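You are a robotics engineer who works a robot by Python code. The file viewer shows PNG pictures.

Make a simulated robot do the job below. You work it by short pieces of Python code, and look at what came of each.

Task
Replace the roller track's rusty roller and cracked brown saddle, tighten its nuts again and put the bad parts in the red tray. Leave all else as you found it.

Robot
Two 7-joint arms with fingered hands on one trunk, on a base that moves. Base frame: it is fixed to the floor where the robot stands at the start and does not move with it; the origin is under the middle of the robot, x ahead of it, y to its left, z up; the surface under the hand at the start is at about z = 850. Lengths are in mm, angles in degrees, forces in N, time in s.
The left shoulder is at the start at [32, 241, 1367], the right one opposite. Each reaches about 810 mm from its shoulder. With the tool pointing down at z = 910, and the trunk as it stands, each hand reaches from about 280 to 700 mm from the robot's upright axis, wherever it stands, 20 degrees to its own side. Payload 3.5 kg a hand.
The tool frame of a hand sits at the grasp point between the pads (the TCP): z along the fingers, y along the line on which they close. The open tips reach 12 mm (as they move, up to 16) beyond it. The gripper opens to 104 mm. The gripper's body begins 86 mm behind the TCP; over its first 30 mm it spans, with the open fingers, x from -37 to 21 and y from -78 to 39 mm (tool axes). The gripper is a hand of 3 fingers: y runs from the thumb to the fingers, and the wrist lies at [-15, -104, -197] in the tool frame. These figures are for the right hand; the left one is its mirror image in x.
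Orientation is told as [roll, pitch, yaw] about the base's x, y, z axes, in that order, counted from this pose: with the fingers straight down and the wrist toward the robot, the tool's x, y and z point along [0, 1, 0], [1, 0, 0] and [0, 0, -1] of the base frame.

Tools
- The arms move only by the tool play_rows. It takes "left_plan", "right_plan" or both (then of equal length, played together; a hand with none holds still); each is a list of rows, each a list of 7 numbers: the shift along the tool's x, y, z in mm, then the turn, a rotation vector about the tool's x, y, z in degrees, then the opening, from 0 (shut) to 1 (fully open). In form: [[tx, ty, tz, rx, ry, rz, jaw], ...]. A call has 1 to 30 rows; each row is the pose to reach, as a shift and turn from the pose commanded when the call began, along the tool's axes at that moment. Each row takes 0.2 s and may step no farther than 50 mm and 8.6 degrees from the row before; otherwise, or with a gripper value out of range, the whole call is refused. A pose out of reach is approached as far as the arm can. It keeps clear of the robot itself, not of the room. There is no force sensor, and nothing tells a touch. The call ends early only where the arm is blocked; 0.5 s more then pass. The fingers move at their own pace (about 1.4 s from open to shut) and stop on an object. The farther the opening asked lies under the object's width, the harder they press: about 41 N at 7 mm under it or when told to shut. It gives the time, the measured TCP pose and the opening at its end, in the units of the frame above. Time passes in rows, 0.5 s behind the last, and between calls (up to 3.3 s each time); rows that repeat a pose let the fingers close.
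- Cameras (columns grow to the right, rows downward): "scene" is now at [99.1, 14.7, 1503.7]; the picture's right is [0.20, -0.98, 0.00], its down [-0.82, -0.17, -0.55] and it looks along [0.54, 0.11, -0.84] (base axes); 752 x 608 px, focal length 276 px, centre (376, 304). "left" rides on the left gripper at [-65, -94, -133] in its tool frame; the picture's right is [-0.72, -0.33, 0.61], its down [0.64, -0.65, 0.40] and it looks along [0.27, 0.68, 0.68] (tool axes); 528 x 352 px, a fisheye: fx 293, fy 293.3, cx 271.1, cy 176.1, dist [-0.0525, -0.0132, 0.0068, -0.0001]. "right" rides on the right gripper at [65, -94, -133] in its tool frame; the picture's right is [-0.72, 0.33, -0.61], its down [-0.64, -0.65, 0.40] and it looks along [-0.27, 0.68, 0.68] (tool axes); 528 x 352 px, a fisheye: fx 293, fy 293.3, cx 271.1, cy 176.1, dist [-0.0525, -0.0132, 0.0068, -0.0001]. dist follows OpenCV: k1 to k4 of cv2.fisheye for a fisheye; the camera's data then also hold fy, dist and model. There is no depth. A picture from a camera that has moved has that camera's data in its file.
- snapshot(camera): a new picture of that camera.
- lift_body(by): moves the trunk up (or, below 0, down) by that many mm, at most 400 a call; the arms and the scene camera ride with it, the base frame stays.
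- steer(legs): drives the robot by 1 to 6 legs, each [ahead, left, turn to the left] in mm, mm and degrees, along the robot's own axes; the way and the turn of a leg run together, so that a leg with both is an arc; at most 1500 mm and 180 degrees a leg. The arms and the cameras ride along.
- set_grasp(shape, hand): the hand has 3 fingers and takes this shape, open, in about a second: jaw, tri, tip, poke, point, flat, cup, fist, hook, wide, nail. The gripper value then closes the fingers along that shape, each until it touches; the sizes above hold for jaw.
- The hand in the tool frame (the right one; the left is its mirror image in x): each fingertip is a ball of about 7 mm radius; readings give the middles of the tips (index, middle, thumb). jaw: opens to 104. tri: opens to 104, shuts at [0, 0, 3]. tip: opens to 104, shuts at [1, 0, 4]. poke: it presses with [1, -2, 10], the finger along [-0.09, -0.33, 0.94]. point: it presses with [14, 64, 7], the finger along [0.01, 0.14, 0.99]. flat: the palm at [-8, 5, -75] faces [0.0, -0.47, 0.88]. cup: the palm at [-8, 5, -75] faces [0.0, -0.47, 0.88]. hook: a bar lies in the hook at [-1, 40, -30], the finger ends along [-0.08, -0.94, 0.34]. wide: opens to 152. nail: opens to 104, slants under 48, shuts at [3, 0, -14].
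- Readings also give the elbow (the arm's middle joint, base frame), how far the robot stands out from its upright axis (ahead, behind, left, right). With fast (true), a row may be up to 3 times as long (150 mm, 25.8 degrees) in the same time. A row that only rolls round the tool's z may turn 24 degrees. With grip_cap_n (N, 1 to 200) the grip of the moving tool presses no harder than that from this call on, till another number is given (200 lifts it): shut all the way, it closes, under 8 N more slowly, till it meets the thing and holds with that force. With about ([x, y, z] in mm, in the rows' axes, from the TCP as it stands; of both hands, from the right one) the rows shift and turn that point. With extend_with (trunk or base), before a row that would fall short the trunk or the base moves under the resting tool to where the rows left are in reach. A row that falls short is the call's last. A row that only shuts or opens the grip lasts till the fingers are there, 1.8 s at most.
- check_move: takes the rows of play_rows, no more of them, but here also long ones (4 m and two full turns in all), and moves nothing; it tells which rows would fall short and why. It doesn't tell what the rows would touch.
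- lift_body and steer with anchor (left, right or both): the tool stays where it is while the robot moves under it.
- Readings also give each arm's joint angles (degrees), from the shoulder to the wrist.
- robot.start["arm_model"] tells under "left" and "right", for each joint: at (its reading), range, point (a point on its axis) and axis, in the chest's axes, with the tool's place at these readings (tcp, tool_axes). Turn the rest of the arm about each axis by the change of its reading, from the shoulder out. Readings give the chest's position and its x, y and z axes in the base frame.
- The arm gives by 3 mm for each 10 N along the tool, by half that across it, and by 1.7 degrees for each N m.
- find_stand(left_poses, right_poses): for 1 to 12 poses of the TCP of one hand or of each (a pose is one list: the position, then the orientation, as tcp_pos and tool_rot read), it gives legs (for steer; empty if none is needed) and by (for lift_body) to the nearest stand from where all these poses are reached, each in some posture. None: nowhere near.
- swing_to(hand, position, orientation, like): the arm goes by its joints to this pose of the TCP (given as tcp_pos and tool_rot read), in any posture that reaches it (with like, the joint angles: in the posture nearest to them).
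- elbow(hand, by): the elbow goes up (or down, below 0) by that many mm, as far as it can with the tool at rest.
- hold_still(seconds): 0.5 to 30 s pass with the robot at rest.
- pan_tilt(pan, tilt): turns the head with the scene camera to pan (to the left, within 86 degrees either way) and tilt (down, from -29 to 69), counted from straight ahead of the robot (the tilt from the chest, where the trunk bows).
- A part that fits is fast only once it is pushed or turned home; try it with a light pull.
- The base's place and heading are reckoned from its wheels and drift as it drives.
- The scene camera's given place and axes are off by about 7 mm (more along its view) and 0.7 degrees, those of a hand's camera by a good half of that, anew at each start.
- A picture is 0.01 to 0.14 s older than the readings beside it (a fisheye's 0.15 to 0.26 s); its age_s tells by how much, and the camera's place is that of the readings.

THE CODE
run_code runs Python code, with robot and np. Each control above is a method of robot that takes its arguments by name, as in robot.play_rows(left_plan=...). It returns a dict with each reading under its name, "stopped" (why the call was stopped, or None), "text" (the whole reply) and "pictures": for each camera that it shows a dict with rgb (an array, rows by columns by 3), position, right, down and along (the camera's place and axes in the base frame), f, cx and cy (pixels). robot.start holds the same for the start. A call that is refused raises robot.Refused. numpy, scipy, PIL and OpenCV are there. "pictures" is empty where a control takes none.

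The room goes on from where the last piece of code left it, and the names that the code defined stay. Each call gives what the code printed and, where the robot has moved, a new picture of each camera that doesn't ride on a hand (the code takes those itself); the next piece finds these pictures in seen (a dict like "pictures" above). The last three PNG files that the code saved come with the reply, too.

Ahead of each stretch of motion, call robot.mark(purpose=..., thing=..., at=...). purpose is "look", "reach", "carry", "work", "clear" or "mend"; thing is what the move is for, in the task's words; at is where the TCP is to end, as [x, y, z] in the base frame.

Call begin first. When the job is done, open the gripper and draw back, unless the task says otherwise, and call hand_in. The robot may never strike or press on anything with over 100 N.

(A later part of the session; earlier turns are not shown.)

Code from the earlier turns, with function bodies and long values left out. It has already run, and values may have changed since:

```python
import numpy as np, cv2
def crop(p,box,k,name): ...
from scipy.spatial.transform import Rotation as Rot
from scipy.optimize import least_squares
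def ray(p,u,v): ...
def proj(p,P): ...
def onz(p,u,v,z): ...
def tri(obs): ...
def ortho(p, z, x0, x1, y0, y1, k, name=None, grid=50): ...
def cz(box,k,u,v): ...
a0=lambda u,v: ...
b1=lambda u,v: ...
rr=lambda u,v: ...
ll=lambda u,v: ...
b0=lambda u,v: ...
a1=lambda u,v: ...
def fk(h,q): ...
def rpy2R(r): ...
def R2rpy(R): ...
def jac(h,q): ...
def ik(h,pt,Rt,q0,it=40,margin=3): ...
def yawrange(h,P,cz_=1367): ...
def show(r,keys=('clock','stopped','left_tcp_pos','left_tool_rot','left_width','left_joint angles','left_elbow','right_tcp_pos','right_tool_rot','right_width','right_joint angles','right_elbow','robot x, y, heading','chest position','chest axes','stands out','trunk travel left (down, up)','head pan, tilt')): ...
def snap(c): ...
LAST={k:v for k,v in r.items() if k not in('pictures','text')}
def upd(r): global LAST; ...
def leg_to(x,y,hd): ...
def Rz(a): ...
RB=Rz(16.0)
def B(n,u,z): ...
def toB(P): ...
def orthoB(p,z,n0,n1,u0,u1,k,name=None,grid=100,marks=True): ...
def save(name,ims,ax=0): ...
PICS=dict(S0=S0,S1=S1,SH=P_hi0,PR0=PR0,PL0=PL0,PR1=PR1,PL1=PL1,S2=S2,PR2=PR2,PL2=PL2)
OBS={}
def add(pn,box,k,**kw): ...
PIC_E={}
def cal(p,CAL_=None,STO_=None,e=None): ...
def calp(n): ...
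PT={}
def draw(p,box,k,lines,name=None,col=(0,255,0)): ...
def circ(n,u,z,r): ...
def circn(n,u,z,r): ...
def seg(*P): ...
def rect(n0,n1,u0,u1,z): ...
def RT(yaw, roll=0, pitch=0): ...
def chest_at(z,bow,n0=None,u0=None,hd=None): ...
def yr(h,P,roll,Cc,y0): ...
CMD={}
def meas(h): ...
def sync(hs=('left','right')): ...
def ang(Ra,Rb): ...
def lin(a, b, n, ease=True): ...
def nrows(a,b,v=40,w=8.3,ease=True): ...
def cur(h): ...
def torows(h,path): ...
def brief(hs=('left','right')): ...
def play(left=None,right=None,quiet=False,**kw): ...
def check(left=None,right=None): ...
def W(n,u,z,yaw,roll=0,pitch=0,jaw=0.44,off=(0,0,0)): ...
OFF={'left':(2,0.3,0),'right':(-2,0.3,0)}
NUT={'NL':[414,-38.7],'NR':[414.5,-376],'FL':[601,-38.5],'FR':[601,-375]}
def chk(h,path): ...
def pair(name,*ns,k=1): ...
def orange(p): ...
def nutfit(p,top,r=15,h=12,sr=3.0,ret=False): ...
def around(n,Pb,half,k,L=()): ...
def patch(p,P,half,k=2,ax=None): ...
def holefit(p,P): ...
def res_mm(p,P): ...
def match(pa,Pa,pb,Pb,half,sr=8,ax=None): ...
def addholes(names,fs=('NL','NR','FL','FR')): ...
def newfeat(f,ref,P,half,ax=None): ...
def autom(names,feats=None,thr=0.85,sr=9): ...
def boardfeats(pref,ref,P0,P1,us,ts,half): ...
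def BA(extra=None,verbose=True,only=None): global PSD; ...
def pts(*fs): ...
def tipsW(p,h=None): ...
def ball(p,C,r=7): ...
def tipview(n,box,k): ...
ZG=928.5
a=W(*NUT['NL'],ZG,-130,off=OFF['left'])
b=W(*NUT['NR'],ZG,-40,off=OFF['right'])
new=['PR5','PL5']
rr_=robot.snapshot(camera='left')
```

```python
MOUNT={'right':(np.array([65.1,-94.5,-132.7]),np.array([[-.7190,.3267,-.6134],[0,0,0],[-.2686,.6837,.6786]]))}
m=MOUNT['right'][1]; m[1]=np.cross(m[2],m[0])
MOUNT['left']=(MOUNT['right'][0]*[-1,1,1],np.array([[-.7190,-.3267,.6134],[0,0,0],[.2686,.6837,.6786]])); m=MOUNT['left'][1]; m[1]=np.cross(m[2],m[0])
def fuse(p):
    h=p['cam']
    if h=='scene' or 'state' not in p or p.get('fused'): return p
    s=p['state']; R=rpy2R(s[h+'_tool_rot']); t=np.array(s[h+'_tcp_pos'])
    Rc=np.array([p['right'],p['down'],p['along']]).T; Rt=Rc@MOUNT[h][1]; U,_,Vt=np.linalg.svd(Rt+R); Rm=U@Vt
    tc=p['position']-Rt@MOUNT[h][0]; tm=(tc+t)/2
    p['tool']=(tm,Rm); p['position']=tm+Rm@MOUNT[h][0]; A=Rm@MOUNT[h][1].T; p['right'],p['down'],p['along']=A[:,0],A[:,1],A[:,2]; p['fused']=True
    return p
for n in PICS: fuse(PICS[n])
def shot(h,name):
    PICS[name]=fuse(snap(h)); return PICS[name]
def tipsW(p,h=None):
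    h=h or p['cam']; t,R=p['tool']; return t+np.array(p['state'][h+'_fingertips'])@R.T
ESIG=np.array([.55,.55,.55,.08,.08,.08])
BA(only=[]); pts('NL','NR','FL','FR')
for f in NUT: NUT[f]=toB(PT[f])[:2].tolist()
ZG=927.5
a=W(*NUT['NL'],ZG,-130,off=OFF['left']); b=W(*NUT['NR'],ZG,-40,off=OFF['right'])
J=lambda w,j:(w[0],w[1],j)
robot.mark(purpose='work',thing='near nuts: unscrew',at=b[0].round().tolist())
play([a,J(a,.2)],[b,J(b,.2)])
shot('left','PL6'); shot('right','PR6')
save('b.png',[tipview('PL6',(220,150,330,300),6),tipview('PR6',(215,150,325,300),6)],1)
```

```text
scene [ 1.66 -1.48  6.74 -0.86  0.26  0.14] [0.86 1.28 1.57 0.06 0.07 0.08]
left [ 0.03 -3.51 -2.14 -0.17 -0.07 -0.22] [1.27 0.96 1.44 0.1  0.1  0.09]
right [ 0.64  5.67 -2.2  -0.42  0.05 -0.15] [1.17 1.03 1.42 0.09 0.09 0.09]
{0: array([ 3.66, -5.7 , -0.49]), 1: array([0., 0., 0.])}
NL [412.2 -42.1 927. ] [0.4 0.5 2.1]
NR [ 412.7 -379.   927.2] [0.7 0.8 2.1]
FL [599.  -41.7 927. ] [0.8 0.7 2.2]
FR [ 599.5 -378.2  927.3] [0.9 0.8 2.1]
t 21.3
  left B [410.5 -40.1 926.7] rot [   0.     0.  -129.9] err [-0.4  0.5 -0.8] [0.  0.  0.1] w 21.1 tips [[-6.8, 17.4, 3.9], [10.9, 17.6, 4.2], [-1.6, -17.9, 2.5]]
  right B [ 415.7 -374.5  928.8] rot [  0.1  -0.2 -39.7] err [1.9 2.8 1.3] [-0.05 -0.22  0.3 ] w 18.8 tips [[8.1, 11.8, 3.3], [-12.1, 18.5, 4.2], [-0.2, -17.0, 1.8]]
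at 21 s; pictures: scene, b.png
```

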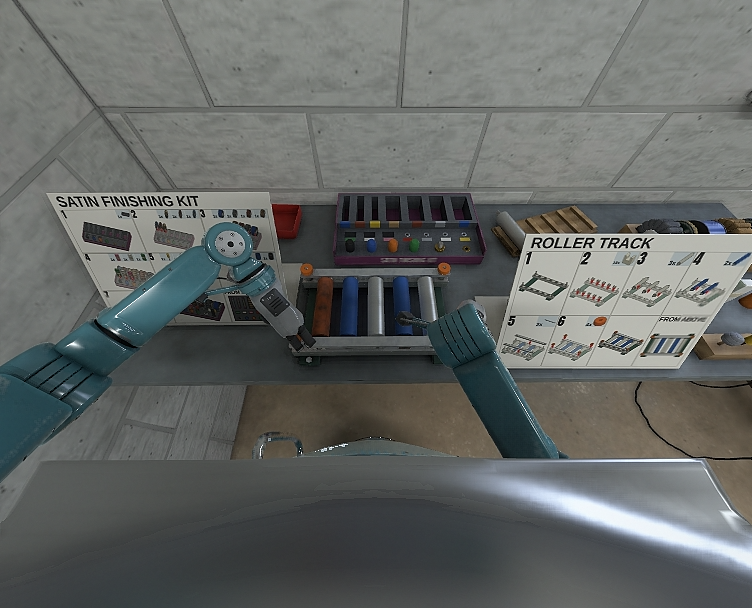

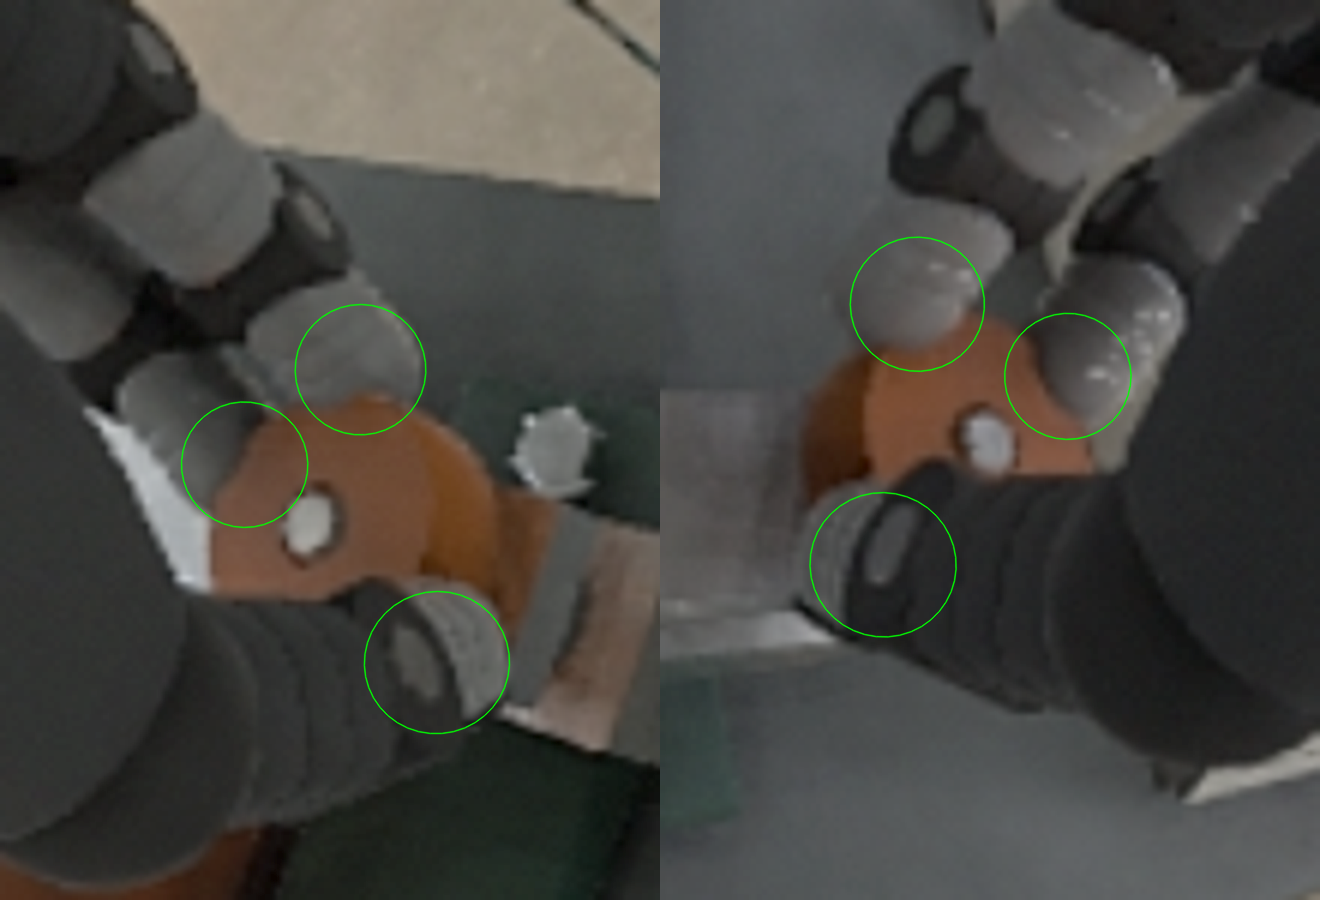

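```python
def intool(n,u,v,z):
    p=cal(PICS[n]); t,R=p['tool']; o=R.T@(p['position']-t); d=R.T@ray(p,u,v); return o+d*(z-o[2])/d[2]
for n,uv in (('PL6',cz((220,150),6,312,521)),('PR6',cz((215,150),6,986-660,440)),('PL5',OBS[('PL5','NL')][0]),('PR5',OBS[('PR5','NR')][0])):
    print(n,toB(PICS[n]['tool'][0]).round(1),[intool(n,*uv,z).round(1).tolist() for z in (-2,0,2,4)])
save('a.png',[draw(PICS['PL6'],(230,170,320,280),8,[]),draw(PICS['PR6'],(220,170,310,280),8,[])],1)
```

```text
PL6 [411.  -39.9 926.5] [[2.5, 1.4, -2.0], [3.6, 2.8, 0.0], [4.6, 4.2, 2.0], [5.7, 5.7, 4.0]]
PR6 [ 416.3 -374.3  929. ] [[-3.0, -0.3, -2.0], [-4.0, 1.2, 0.0], [-5.0, 2.8, 2.0], [-6.0, 4.3, 4.0]]
PL5 [411.  -40.7 927.7] [[-0.0, -2.3, -2.0], [1.0, -0.9, 0.0], [2.0, 0.4, 2.0], [3.0, 1.8, 4.0]]
PR5 [ 415.  -377.1  929.7] [[-0.5, -3.8, -2.0], [-1.5, -2.3, 0.0], [-2.4, -0.8, 2.0], [-3.4, 0.6, 4.0]]
at 21 s; pictures: a.png
```

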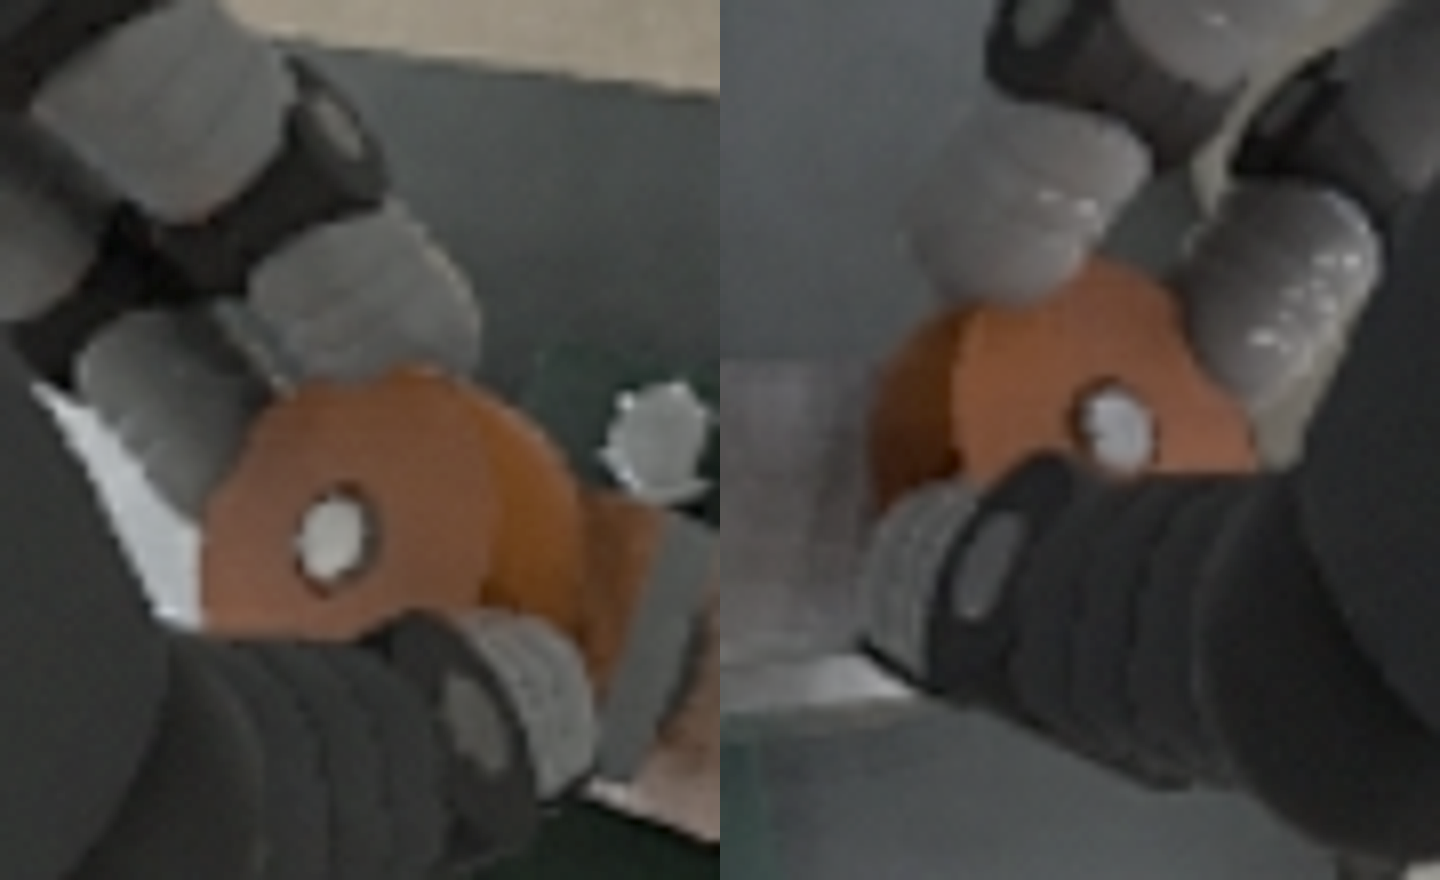

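```python
def flow(na,nb,ptsl,half=10):
    A=cv2.cvtColor(PICS[na]['rgb'],cv2.COLOR_RGB2GRAY); Bq=cv2.cvtColor(PICS[nb]['rgb'],cv2.COLOR_RGB2GRAY)
    p0=np.array(ptsl,np.float32).reshape(-1,1,2); p1,stt,err=cv2.calcOpticalFlowPyrLK(A,Bq,p0,None,winSize=(2*half+1,2*half+1),maxLevel=2)
    return p0[:,0],p1[:,0]
def relpose(na,nb,ptsz):
    p0,p1=flow(na,nb,[x[:2] for x in ptsz]); pa=calp(na); P=np.array([onz(pa,*p,x[2]) if x[2]<2000 else pa['position']+ray(pa,*p)*x[2] for p,x in zip(p0,ptsz)])
    t,R=pa['tool']
    def f(x):
        Q=Rot.from_rotvec(np.radians(x[3:])).as_matrix(); q=dict(pa); q['position']=Q@(pa['position']-t)+t+x[:3]
        for k in('right','down','along'): q[k]=Q@pa[k]
        return (proj(q,P)-p1).ravel()
    s=least_squares(f,np.zeros(6),loss='soft_l1',f_scale=.3); print((p1-p0).round(1).tolist()); print('tool shift',(R.T@s.x[:3]).round(1),(R.T@s.x[3:]).round(2),'rms',np.sqrt((s.fun**2).mean()).round(2))
    print('readings',(R.T@(PICS[nb]['tool'][0]-t)).round(1),np.degrees(Rot.from_matrix(R.T@PICS[nb]['tool'][1]).as_rotvec()).round(2))
relpose('PL5','PL6',[(316,226,866),(277,239,928),(328,250,914),(343,262,888),(470,80,0),(380,18,0),(457,148,250),(355,183,250),(410,195,852),(88,148,2500),(322,310,860)])
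relpose('PR5','PR6',[(200,278,866),(264,225,927),(224,26,928),(262,117,854),(338,76,880),(200,210,900),(60,205,900),(215,58,888),(252,24,884),(378,240,852),(465,45,1100),(520,80,2500)])
```

```text
[[-3.299999952316284, -1.5], [-46.5, -1.7999999523162842], [-3.5999999046325684, -1.7000000476837158], [-2.5, -2.200000047683716], [0.10000000149011612, -0.8999999761581421], [-0.20000000298023224, -0.800000011920929], [0.0, -1.0], [-0.4000000059604645, -1.2000000476837158], [-0.20000000298023224, -1.7999999523162842], [-0.30000001192092896, 0.20000000298023224], [2.9000000953674316, -15.399999618530273]]
tool shift [0.2 0.2 5. ] [-0.01  0.1   0.03] rms 9.57
readings [-0.5 -0.6  1.3] [-0.15  0.1  -0.01]
[[3.9000000953674316, -0.30000001192092896], [7.300000190734863, -11.699999809265137], [3.299999952316284, -0.4000000059604645], [2.5999999046325684, -0.5], [1.7999999523162842, -0.10000000149011612], [4.800000190734863, -1.600000023841858], [2.700000047683716, -1.2000000476837158], [3.0, -0.6000000238418579], [2.4000000953674316, -0.0], [-3.700000047683716, -1.2000000476837158], [2.299999952316284, -0.0], [-7.199999809265137, 5.099999904632568]]
tool shift [ 1.6 -1.2  3.5] [-0.35 -0.06 -0.04] rms 2.88
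readings [ 3.  -0.7  0.8] [-0.09  0.25 -0.18]
at 21 s; pictures: none, as the robot has not moved
```

```python
def arc(h,f,y0,y1,z0,z1,jaw,n,roll=0,c=None):
    out=[]
    c=NUT[f] if c is None else c
    for i in range(1,n+1):
        t=i/n
        if n>=8:
            a=2.0/n; t=(t*t/(2*a) if t<a else (t-a/2 if t<1-a else 1-a-(1-t)**2/(2*a)))/(1-a)
        out.append(W(*c,z0+(z1-z0)*t,y0+(y1-y0)*t,roll,jaw=jaw,off=OFF[h]))
    return out
pl_=arc('left','NL',-130,45,ZG,ZG+.5,.2,23); pr_=arc('right','NR',-40,90,ZG,ZG+.5,.2,23)
r=robot.check_move(left_plan=torows('left',pl_),right_plan=torows('right',pr_)); print(r['text'].split('\n')[0])
if r['text'].startswith('every'):
    play(pl_,pr_)
    shot('left','PL7'); shot('right','PR7'); pair('a.png','PL7','PR7',k=1.5)
    save('b.png',[draw(PICS['PL7'],(230,170,320,280),8,[]),draw(PICS['PR7'],(220,170,310,280),8,[])],1)
    print(LAST['left_joint angles'],LAST['right_joint angles'],toB(LAST['left_elbow']),toB(LAST['right_elbow']))
```

```text
every row is in reach
t 26.4
  left B [414.6 -44.4 927.5] rot [-0.5 -0.1 44.9] err [ 1.2 -0.7 -0.5] [-0.28 -0.42 -0.1 ] w 23.8 tips [[-6.0, 17.8, 4.2], [11.2, 18.4, 2.6], [-1.5, -18.9, 2.0]]
  right B [ 408.9 -377.5  929.4] rot [ 0.1  0.2 90.3] err [-1.8  1.8  1.4] [-0.2  0.1  0.3] w 22.6 tips [[6.1, 16.2, 3.7], [-10.5, 17.9, 3.0], [0.3, -18.8, 3.2]]
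[0.3, 3.9, -32.8, 121.7, -35.6, -105.0, 65.1] [26.9, 47.7, -43.9, 109.5, 78.5, -67.8, -52.1] [ 112.76955664   39.548541   1021.5       ] [ 207.22759701 -657.38567298 1134.8       ]
at 26 s; pictures: scene, a.png, b.png
```

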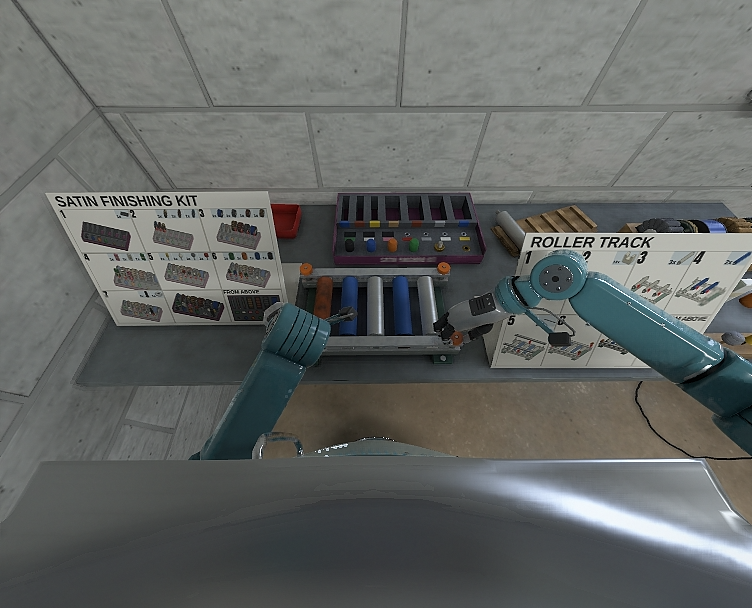

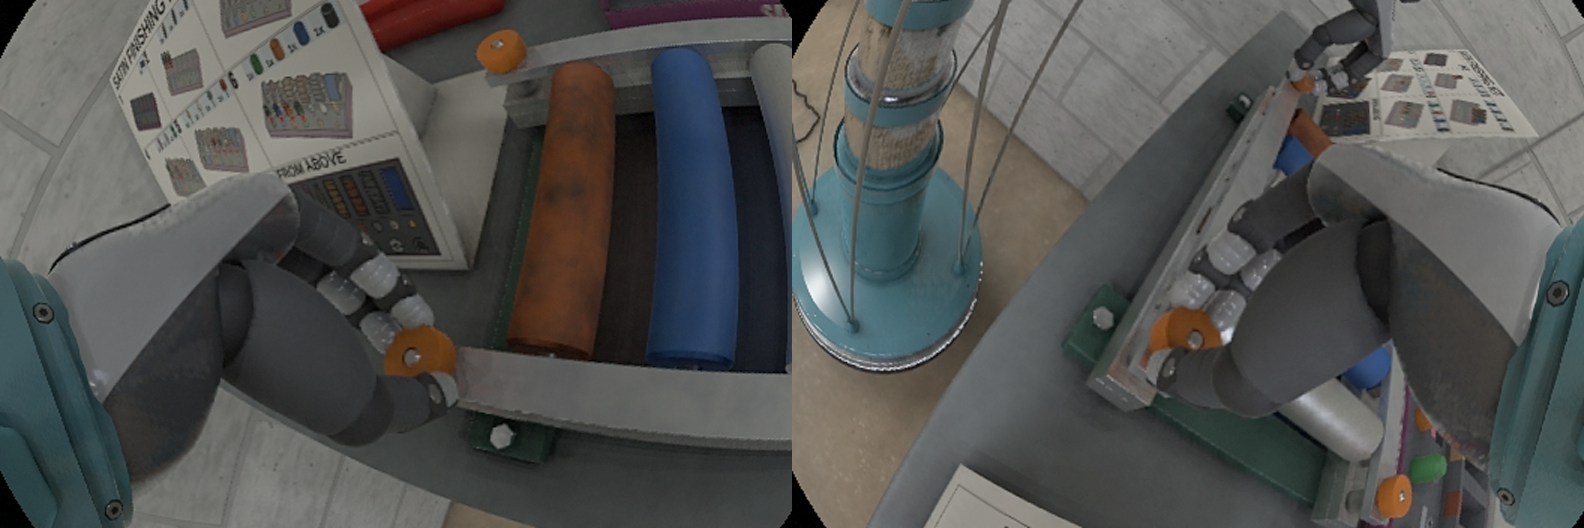

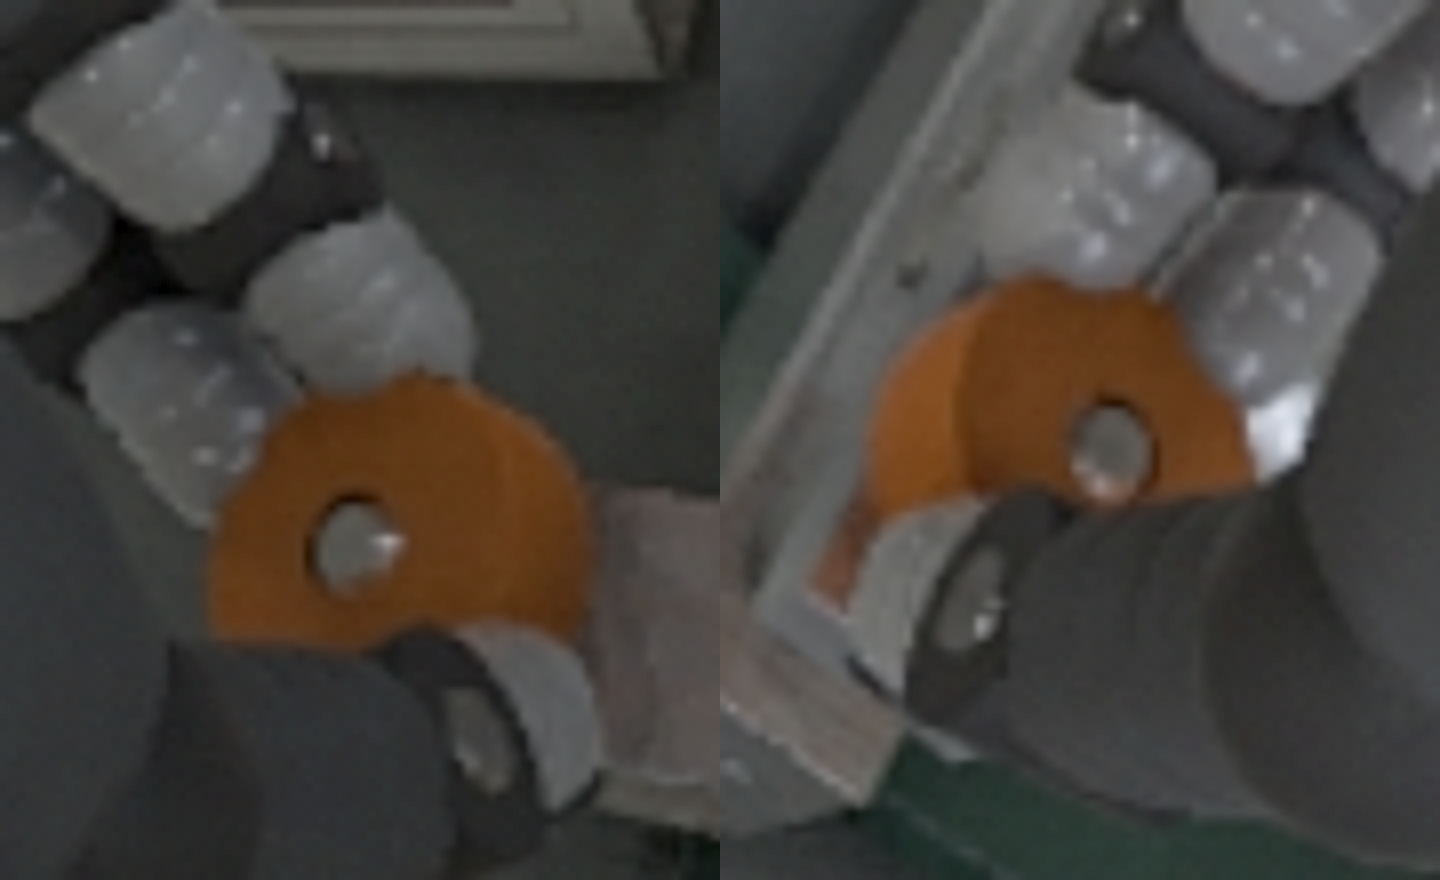

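```python
OFF={'left':(3,0.3,0),'right':(-3.5,0.3,0)}; NUT['NR'][1]+=1.0
pl_=[J(cur('left'),.43)]+arc('left','NL',45,-140,ZG+.5,ZG+.5,.43,14); pr_=[J(cur('right'),.43)]+arc('right','NR',90,-65,ZG+.5,ZG+.5,.43,14)
try:
    r=robot.check_move(left_plan=torows('left',pl_),right_plan=torows('right',pr_)); print(r['text'].split('\n')[0])
    if r['text'].startswith('every'): play(pl_,pr_)
except robot.Refused as e: print('REF',e)
```

```text
left hand would fall short: row 14, 15 (row 14: the arm would meet the robot's body; short by 0.0 mm and 157.0 degrees; another posture of the arm reaches the last pose; with extend_with the robot looks for a place from which the rows are in reach)
at 26 s; pictures: scene
```

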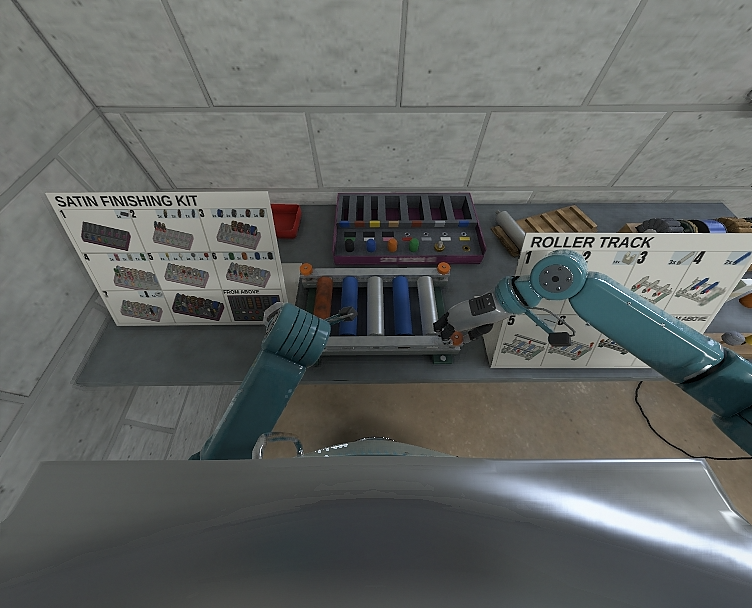

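```python
def torows(h,path):
    p0,Rc=CMD[h]; rows=[]; prev=np.zeros(3)
    for p,R,j in path:
        v=np.degrees(Rot.from_matrix(Rc.T@R).as_rotvec()); a=np.linalg.norm(v)
        if a>90:
            v2=v*(a-360)/a
            if np.linalg.norm(v2-prev)<np.linalg.norm(v-prev): v=v2
        prev=v; rows.append([*map(float,Rc.T@(p-p0)),*map(float,v),float(np.clip(j,0,1))])
    return rows
def go(left=None,right=None,**kw):
    P={h:list(p) for h,p in (('left',left),('right',right)) if p}; n=max(len(p) for p in P.values())
    for h in P: P[h]+=[P[h][-1]]*(n-len(P[h]))
    idx=np.unique(np.round(np.linspace(0,n-1,min(n,30))).astype(int))
    t=robot.check_move(**{h+'_plan':torows(h,[P[h][i] for i in idx]) for h in P})['text']
    if not t.startswith('every'): print('CHECK',t); raise RuntimeError('check')
    return play(left,right,**kw)
try: go(pl_,pr_)
except robot.Refused as e: print('REF',e)
```

```text
t 30.9
  left B [409.6 -40.6 927.8] rot [   0.1    0.  -140. ] err [-0.9 -1.  -0.2] [-0.08 -0.06  0.  ] w 44.2 tips [[-6.4, 28.9, 4.7], [11.0, 29.3, 4.2], [-0.7, -29.7, 3.5]]
  right B [ 418.5 -376.2  928.3] rot [  0.   -0.3 -64.8] err [2.8 0.  0.3] [-0.27 -0.13  0.2 ] w 44.8 tips [[6.0, 29.0, 4.2], [-10.9, 28.9, 3.1], [-0.2, -30.7, 3.4]]
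at 31 s; pictures: scene
```

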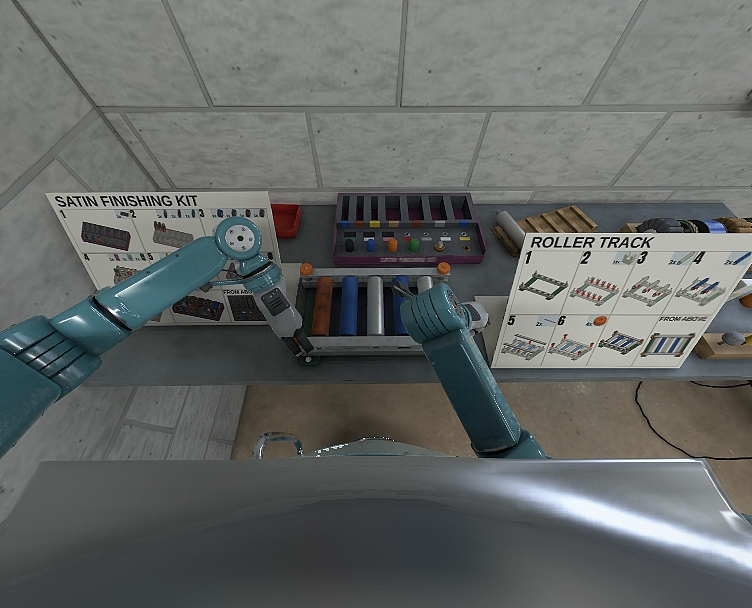

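```python
shot('left','PL8'); shot('right','PR8'); shot('scene','S8')
def resect(n,skip=(),sr=9):
    # match static landmarks in picture n and solve its own small pose error
    autom([n],sr=sr); addholes([n],[f for f in ('NL','NR','FL','FR') if f not in skip and f not in MOVED])
    ob=[(f,o[0]) for (m,f),o in OBS.items() if m==n and f in PT]
    if not ob: return
    P=np.array([PT[f] for f,_ in ob]); uv=np.array([o for _,o in ob])
    s=least_squares(lambda e:np.r_[((proj(cal(PICS[n],e=e),P)-uv)/.3).ravel(),e/ESIG],np.zeros(6),loss='soft_l1',f_scale=2); PIC_E[n]=s.x
    print(n,[f for f,_ in ob],s.x.round(2),'res',np.abs(s.fun[:-6]*.3).max().round(2))
MOVED={'NL','NR'}
for n in ('PL8','PR8','S8'): resect(n)
def zline(p,uv,c):
    # height at which the ray passes the vertical through c (bench n,u); and the miss
    d=ray(p,*uv); o=p['position']; C=B(c[0],c[1],0); t=((C-o)[:2]@d[:2])/(d[:2]@d[:2]); X=o+t*d
    return round(X[2],2),round(float(np.cross(d[:2]/np.linalg.norm(d[:2]),(X-C)[:2])),2)
for n,f in (('PL5','NL'),('PL8','NL'),('PR5','NR'),('PR8','NR')):
    uv=holefit(calp(n),PT[f]); print(n,zline(calp(n),uv,toB(PT[f])) if uv is not None else None)
save('b.png',[draw(PICS['PL8'],(230,190,340,290),7,[]),draw(PICS['PR8'],(200,180,310,280),7,[])],1)
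pair('a.png','PL8','PR8',k=1.5)
```

```text
PR8 ['FR'] [-0.21  0.55  0.24 -0.05 -0.01 -0.03] res 0.15
S8 ['ky', 'kw', 'kg', 'kp', 'bL', 'rb01', 'rb02', 'rb10', 'rb11', 'rb12', 'rb20', 'rb21', 'rb22', 'FL', 'FR'] [ 0.14  0.    0.29 -0.01 -0.   -0.01] res 0.27
PL5 (np.float64(926.92), 0.01)
PL8 (np.float64(930.02), -0.24)
PR5 (np.float64(927.21), -0.06)
PR8 (np.float64(928.15), 0.51)
at 31 s; pictures: b.png, a.png
```

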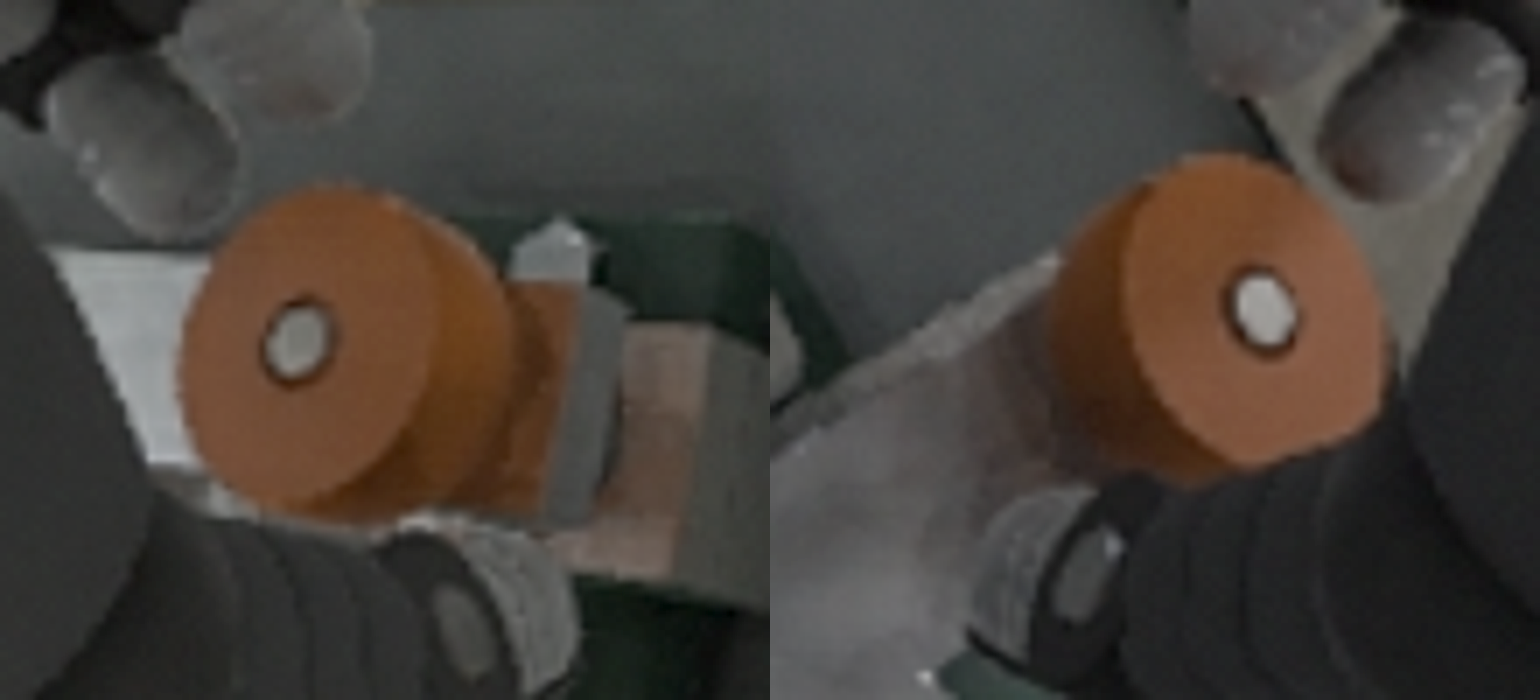

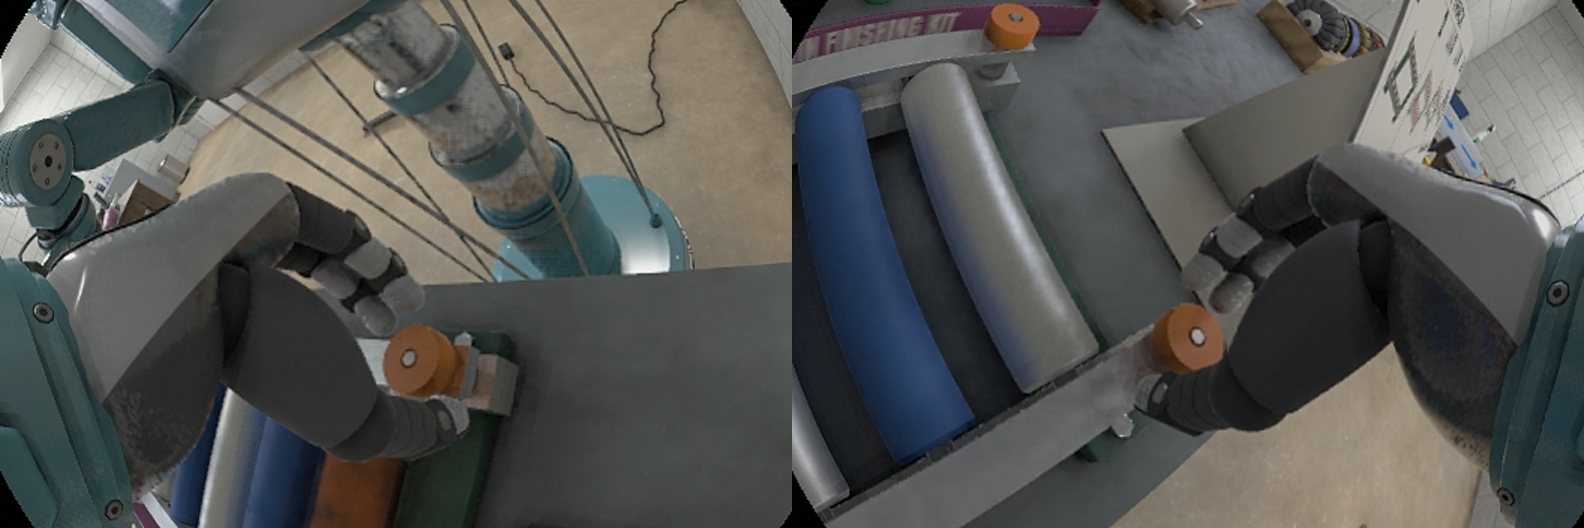

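```python
CMD['right']=(CMD['right'][0]+RB@[0.9,1.0,1.0],CMD['right'][1]); CMD['left']=(CMD['left'][0]+RB@[-.1,-.4,-.2],CMD['left'][1])
OFF={'left':(2.5,0.3,0),'right':(-2.8,0.3,0)}
for f in NUT: NUT[f]=toB(PT[f])[:2].tolist()
TURN={'NL':175,'NR':130}
zl,zr=928,927.5
pl_=[W(*NUT['NL'],zl,-140,off=OFF['left'],jaw=.43)]; pl_+=[J(pl_[0],.2)]+arc('left','NL',-140,60,zl,zl+1,.2,21)
pr_=[W(*NUT['NR'],zr,-65,off=OFF['right'],jaw=.43)]; pr_+=[J(pr_[0],.2)]+arc('right','NR',-65,90,zr,zr+1,.2,21)
go(pl_,pr_,grip_cap_n=22); TURN['NL']+=200; TURN['NR']+=155
shot('left','PL9'); shot('right','PR9')
def grips(l,r,name='b.png'):
    ims=[]
    if l: ims.append(draw(PICS[l],(230,170,330,280),7,[]))
    if r: ims.append(draw(PICS[r],(210,170,310,280),7,[]))
    save(name,ims,1)
grips('PL9','PR9')
```

```text
t 37.0
  left B [414.9 -41.9 930.7] rot [-0.1 -0.2 60.4] err [0.7 1.7 1.7] [ 0.12 -0.19  0.4 ] w 23.0 tips [[-5.4, 16.8, 4.1], [10.7, 19.2, 4.3], [-0.5, -19.3, 2.8]]
  right B [ 411.  -380.1  929.1] rot [-0.4  0.1 90.4] err [ 1.1 -0.8  0.6] [-0.1 -0.4  0.4] w 22.5 tips [[6.6, 16.3, 4.0], [-11.0, 17.5, 4.5], [0.0, -17.7, 2.8]]
at 37 s; pictures: scene, b.png
```

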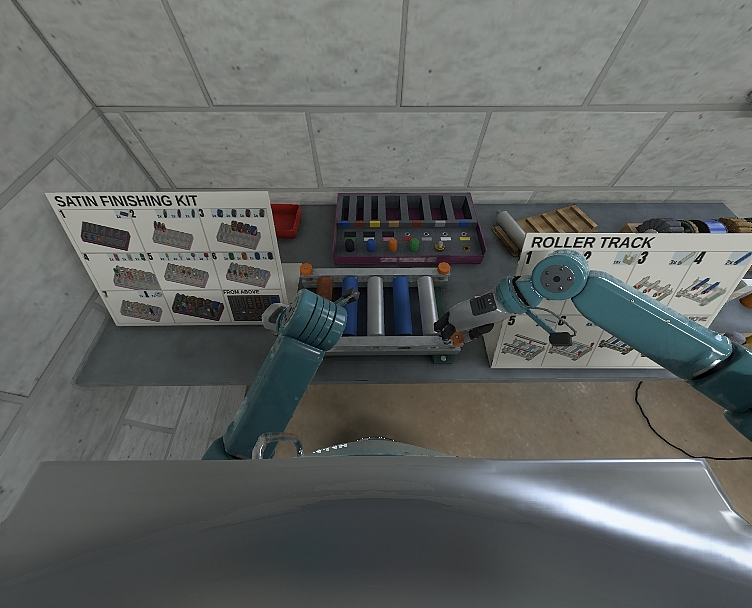

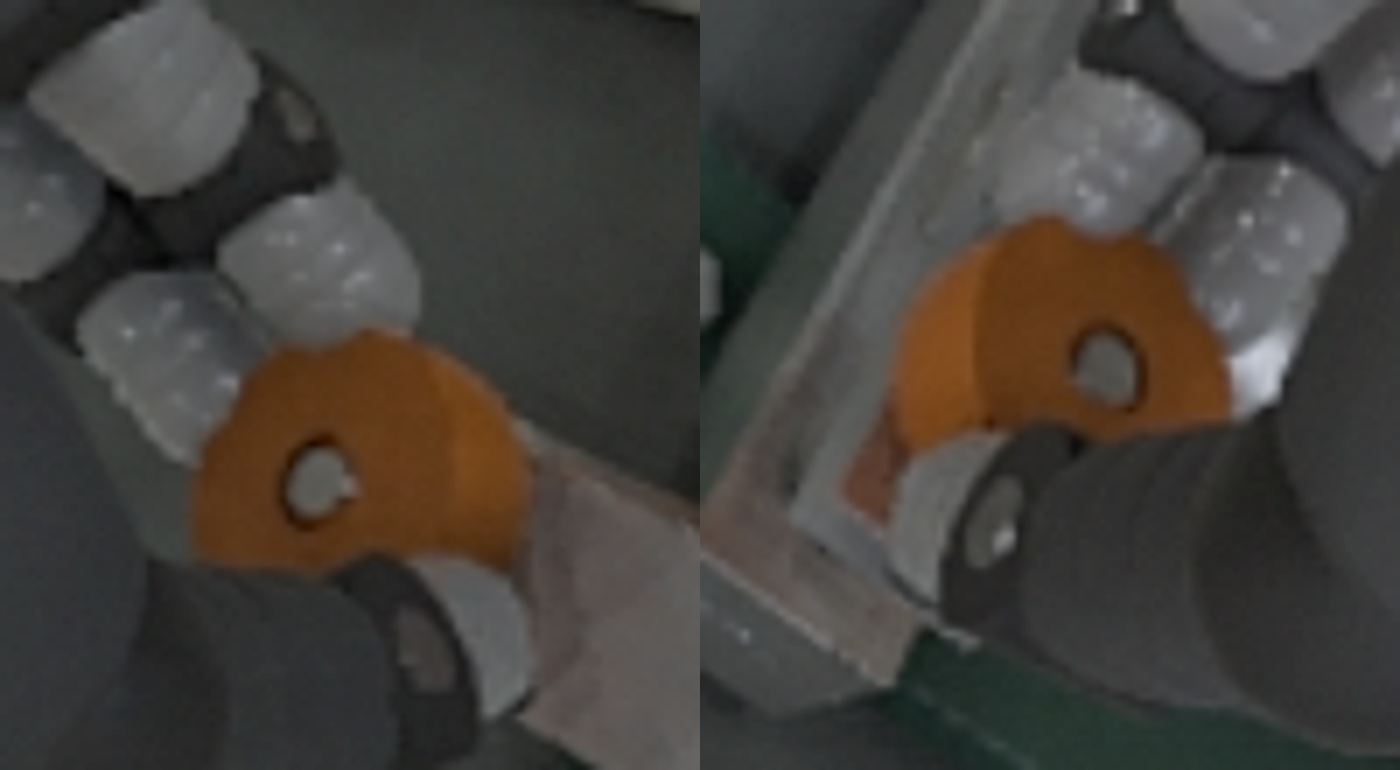

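```python
def ecc(na,nb,box,mask=None):
    A=cv2.cvtColor(PICS[na]['rgb'],cv2.COLOR_RGB2GRAY).astype(np.float32); Bq=cv2.cvtColor(PICS[nb]['rgb'],cv2.COLOR_RGB2GRAY).astype(np.float32)
    if mask=='o': A=orange(PICS[na]).astype(np.float32); Bq=orange(PICS[nb]).astype(np.float32)
    T=A[box[1]:box[3],box[0]:box[2]]; M=np.array([[1,0,box[0]],[0,1,box[1]]],np.float32)
    cc,M=cv2.findTransformECC(T,Bq,M,cv2.MOTION_TRANSLATION,(3,100,1e-5),None,1); return (M[:,2]-box[:2]).round(2),round(cc,3)
print('bolt',ecc('PR7','PR9',(195,200,220,224)),'railend',ecc('PR7','PR9',(195,245,232,278)),'barend',ecc('PR7','PR9',(220,228,238,256)))
print('nut',ecc('PR7','PR9',(232,206,262,232),'o'),'hole',ecc('PR7','PR9',(260,217,278,234),'o'))
save('a.png',[draw(PICS[n],(215,195,295,265),10,[]) for n in ('PR7','PR9')],1)
save('b.png',[np.concatenate([draw(PICS[n],(x-12,y-12,x+12,y+12),16,[]) for n,x,y in row],1) for row in ([('PL5',277,239),('PL8',273,239),('PL7',274,238),('PL9',275,239)],[('PR5',264,225),('PR8',270,224),('PR7',269,226),('PR9',268,223)])])
```

```text
bolt (array([-1.51, -1.89]), 0.972) railend (array([-1.37, -2.24]), 0.953) barend (array([-1.24, -2.36]), 0.839)
nut (array([-0.83, -2.43]), 0.989) hole (array([-0.55, -2.17]), 0.897)
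at 37 s; pictures: a.png, b.png
```

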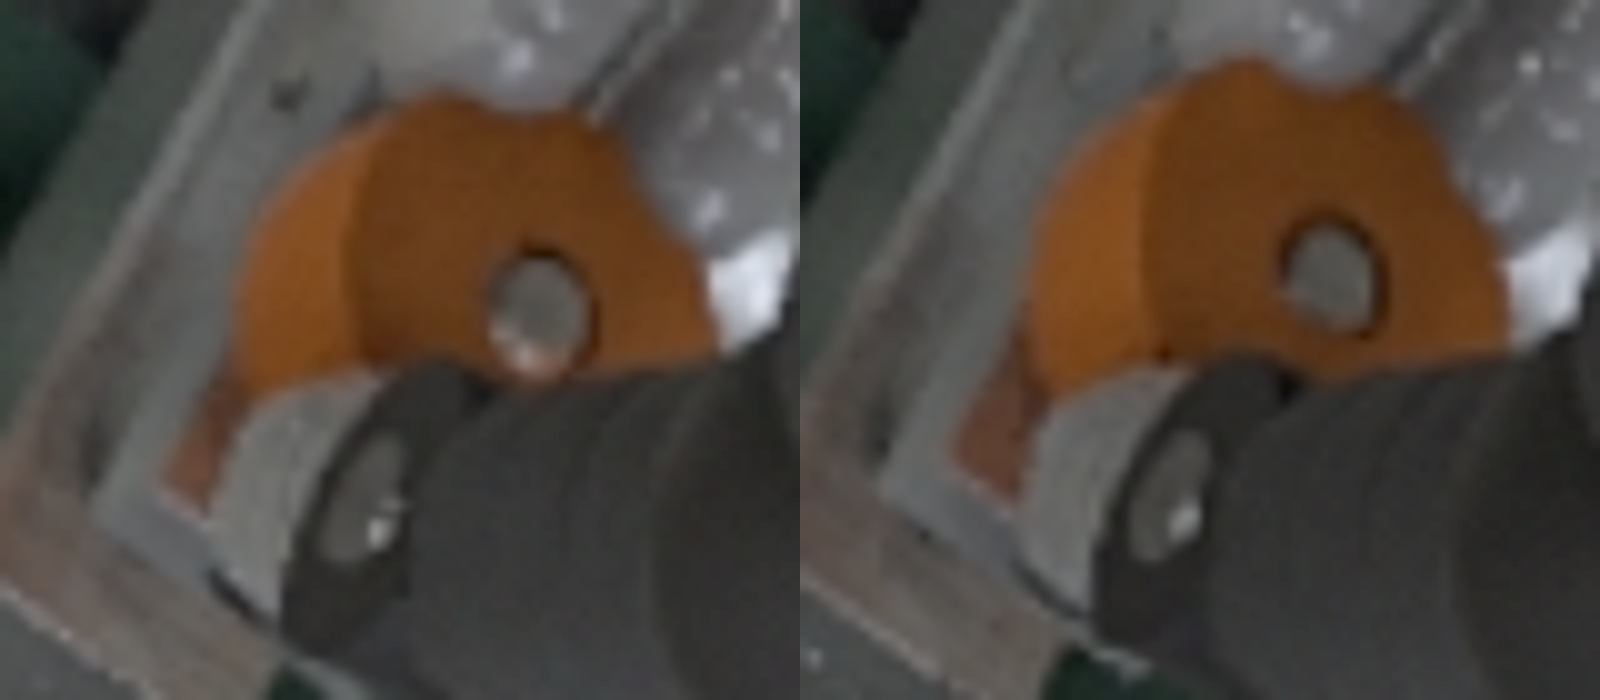

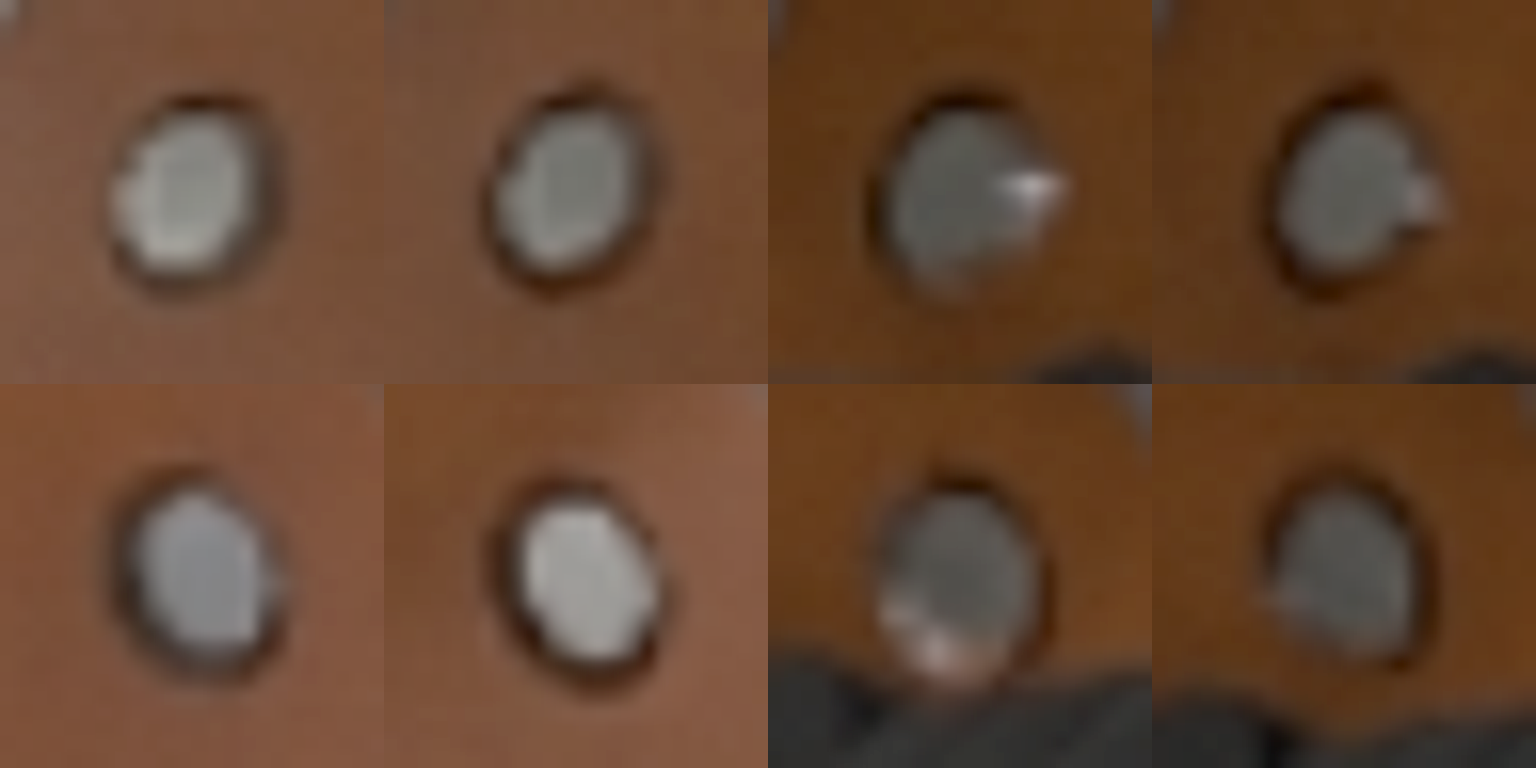

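```python
def stroke(spec,zup=3.5,nb=12,nf=21,cap=22,jg=.2,jo=.43):
    # spec: hand -> (nut, yaw now, yaw start, yaw end, z, roll)
    P={}
    for h,(f,yn,y0,y1,z,roll) in spec.items():
        c=cur(h); zc=toB(c[0]+c[1]@OFF[h])[2]
        p=[J(c,jo)]+arc(h,f,yn,y0,zc,z,jo,nb,roll); P[h]=p
    go(**P,quiet=True)
    P={}
    for h,(f,yn,y0,y1,z,roll) in spec.items():
        P[h]=[J(cur(h),jg)]+arc(h,f,y0,y1,z,z+zup,jg,nf,roll); TURN[f]=TURN.get(f,0)+y1-y0
    go(**P,grip_cap_n=cap); print(TURN)
stroke({'left':('NL',60,-140,60,927.5,0),'right':('NR',90,-65,90,927.5,0)},zup=4)
shot('left','PL10'); shot('right','PR10'); grips('PL10','PR10')
```

```text
t 47.0
  left B [414.2 -44.2 929.9] rot [-0.3  0.2 60.1] err [-0.  -0.6 -1.6] [-0.32 -0.16  0.1 ] w 21.2 tips [[-6.9, 16.8, 4.0], [10.1, 17.8, 4.2], [-1.0, -20.9, 2.6]]
  right B [ 412.1 -379.9  930.1] rot [ 0.   0.  90.1] err [ 2.3 -0.6 -1.4] [0.  0.  0.1] w 21.8 tips [[5.9, 17.6, 4.1], [-10.6, 17.9, 3.4], [0.0, -19.0, 3.4]]
{'NL': 575, 'NR': 440}
at 47 s; pictures: scene, b.png
```

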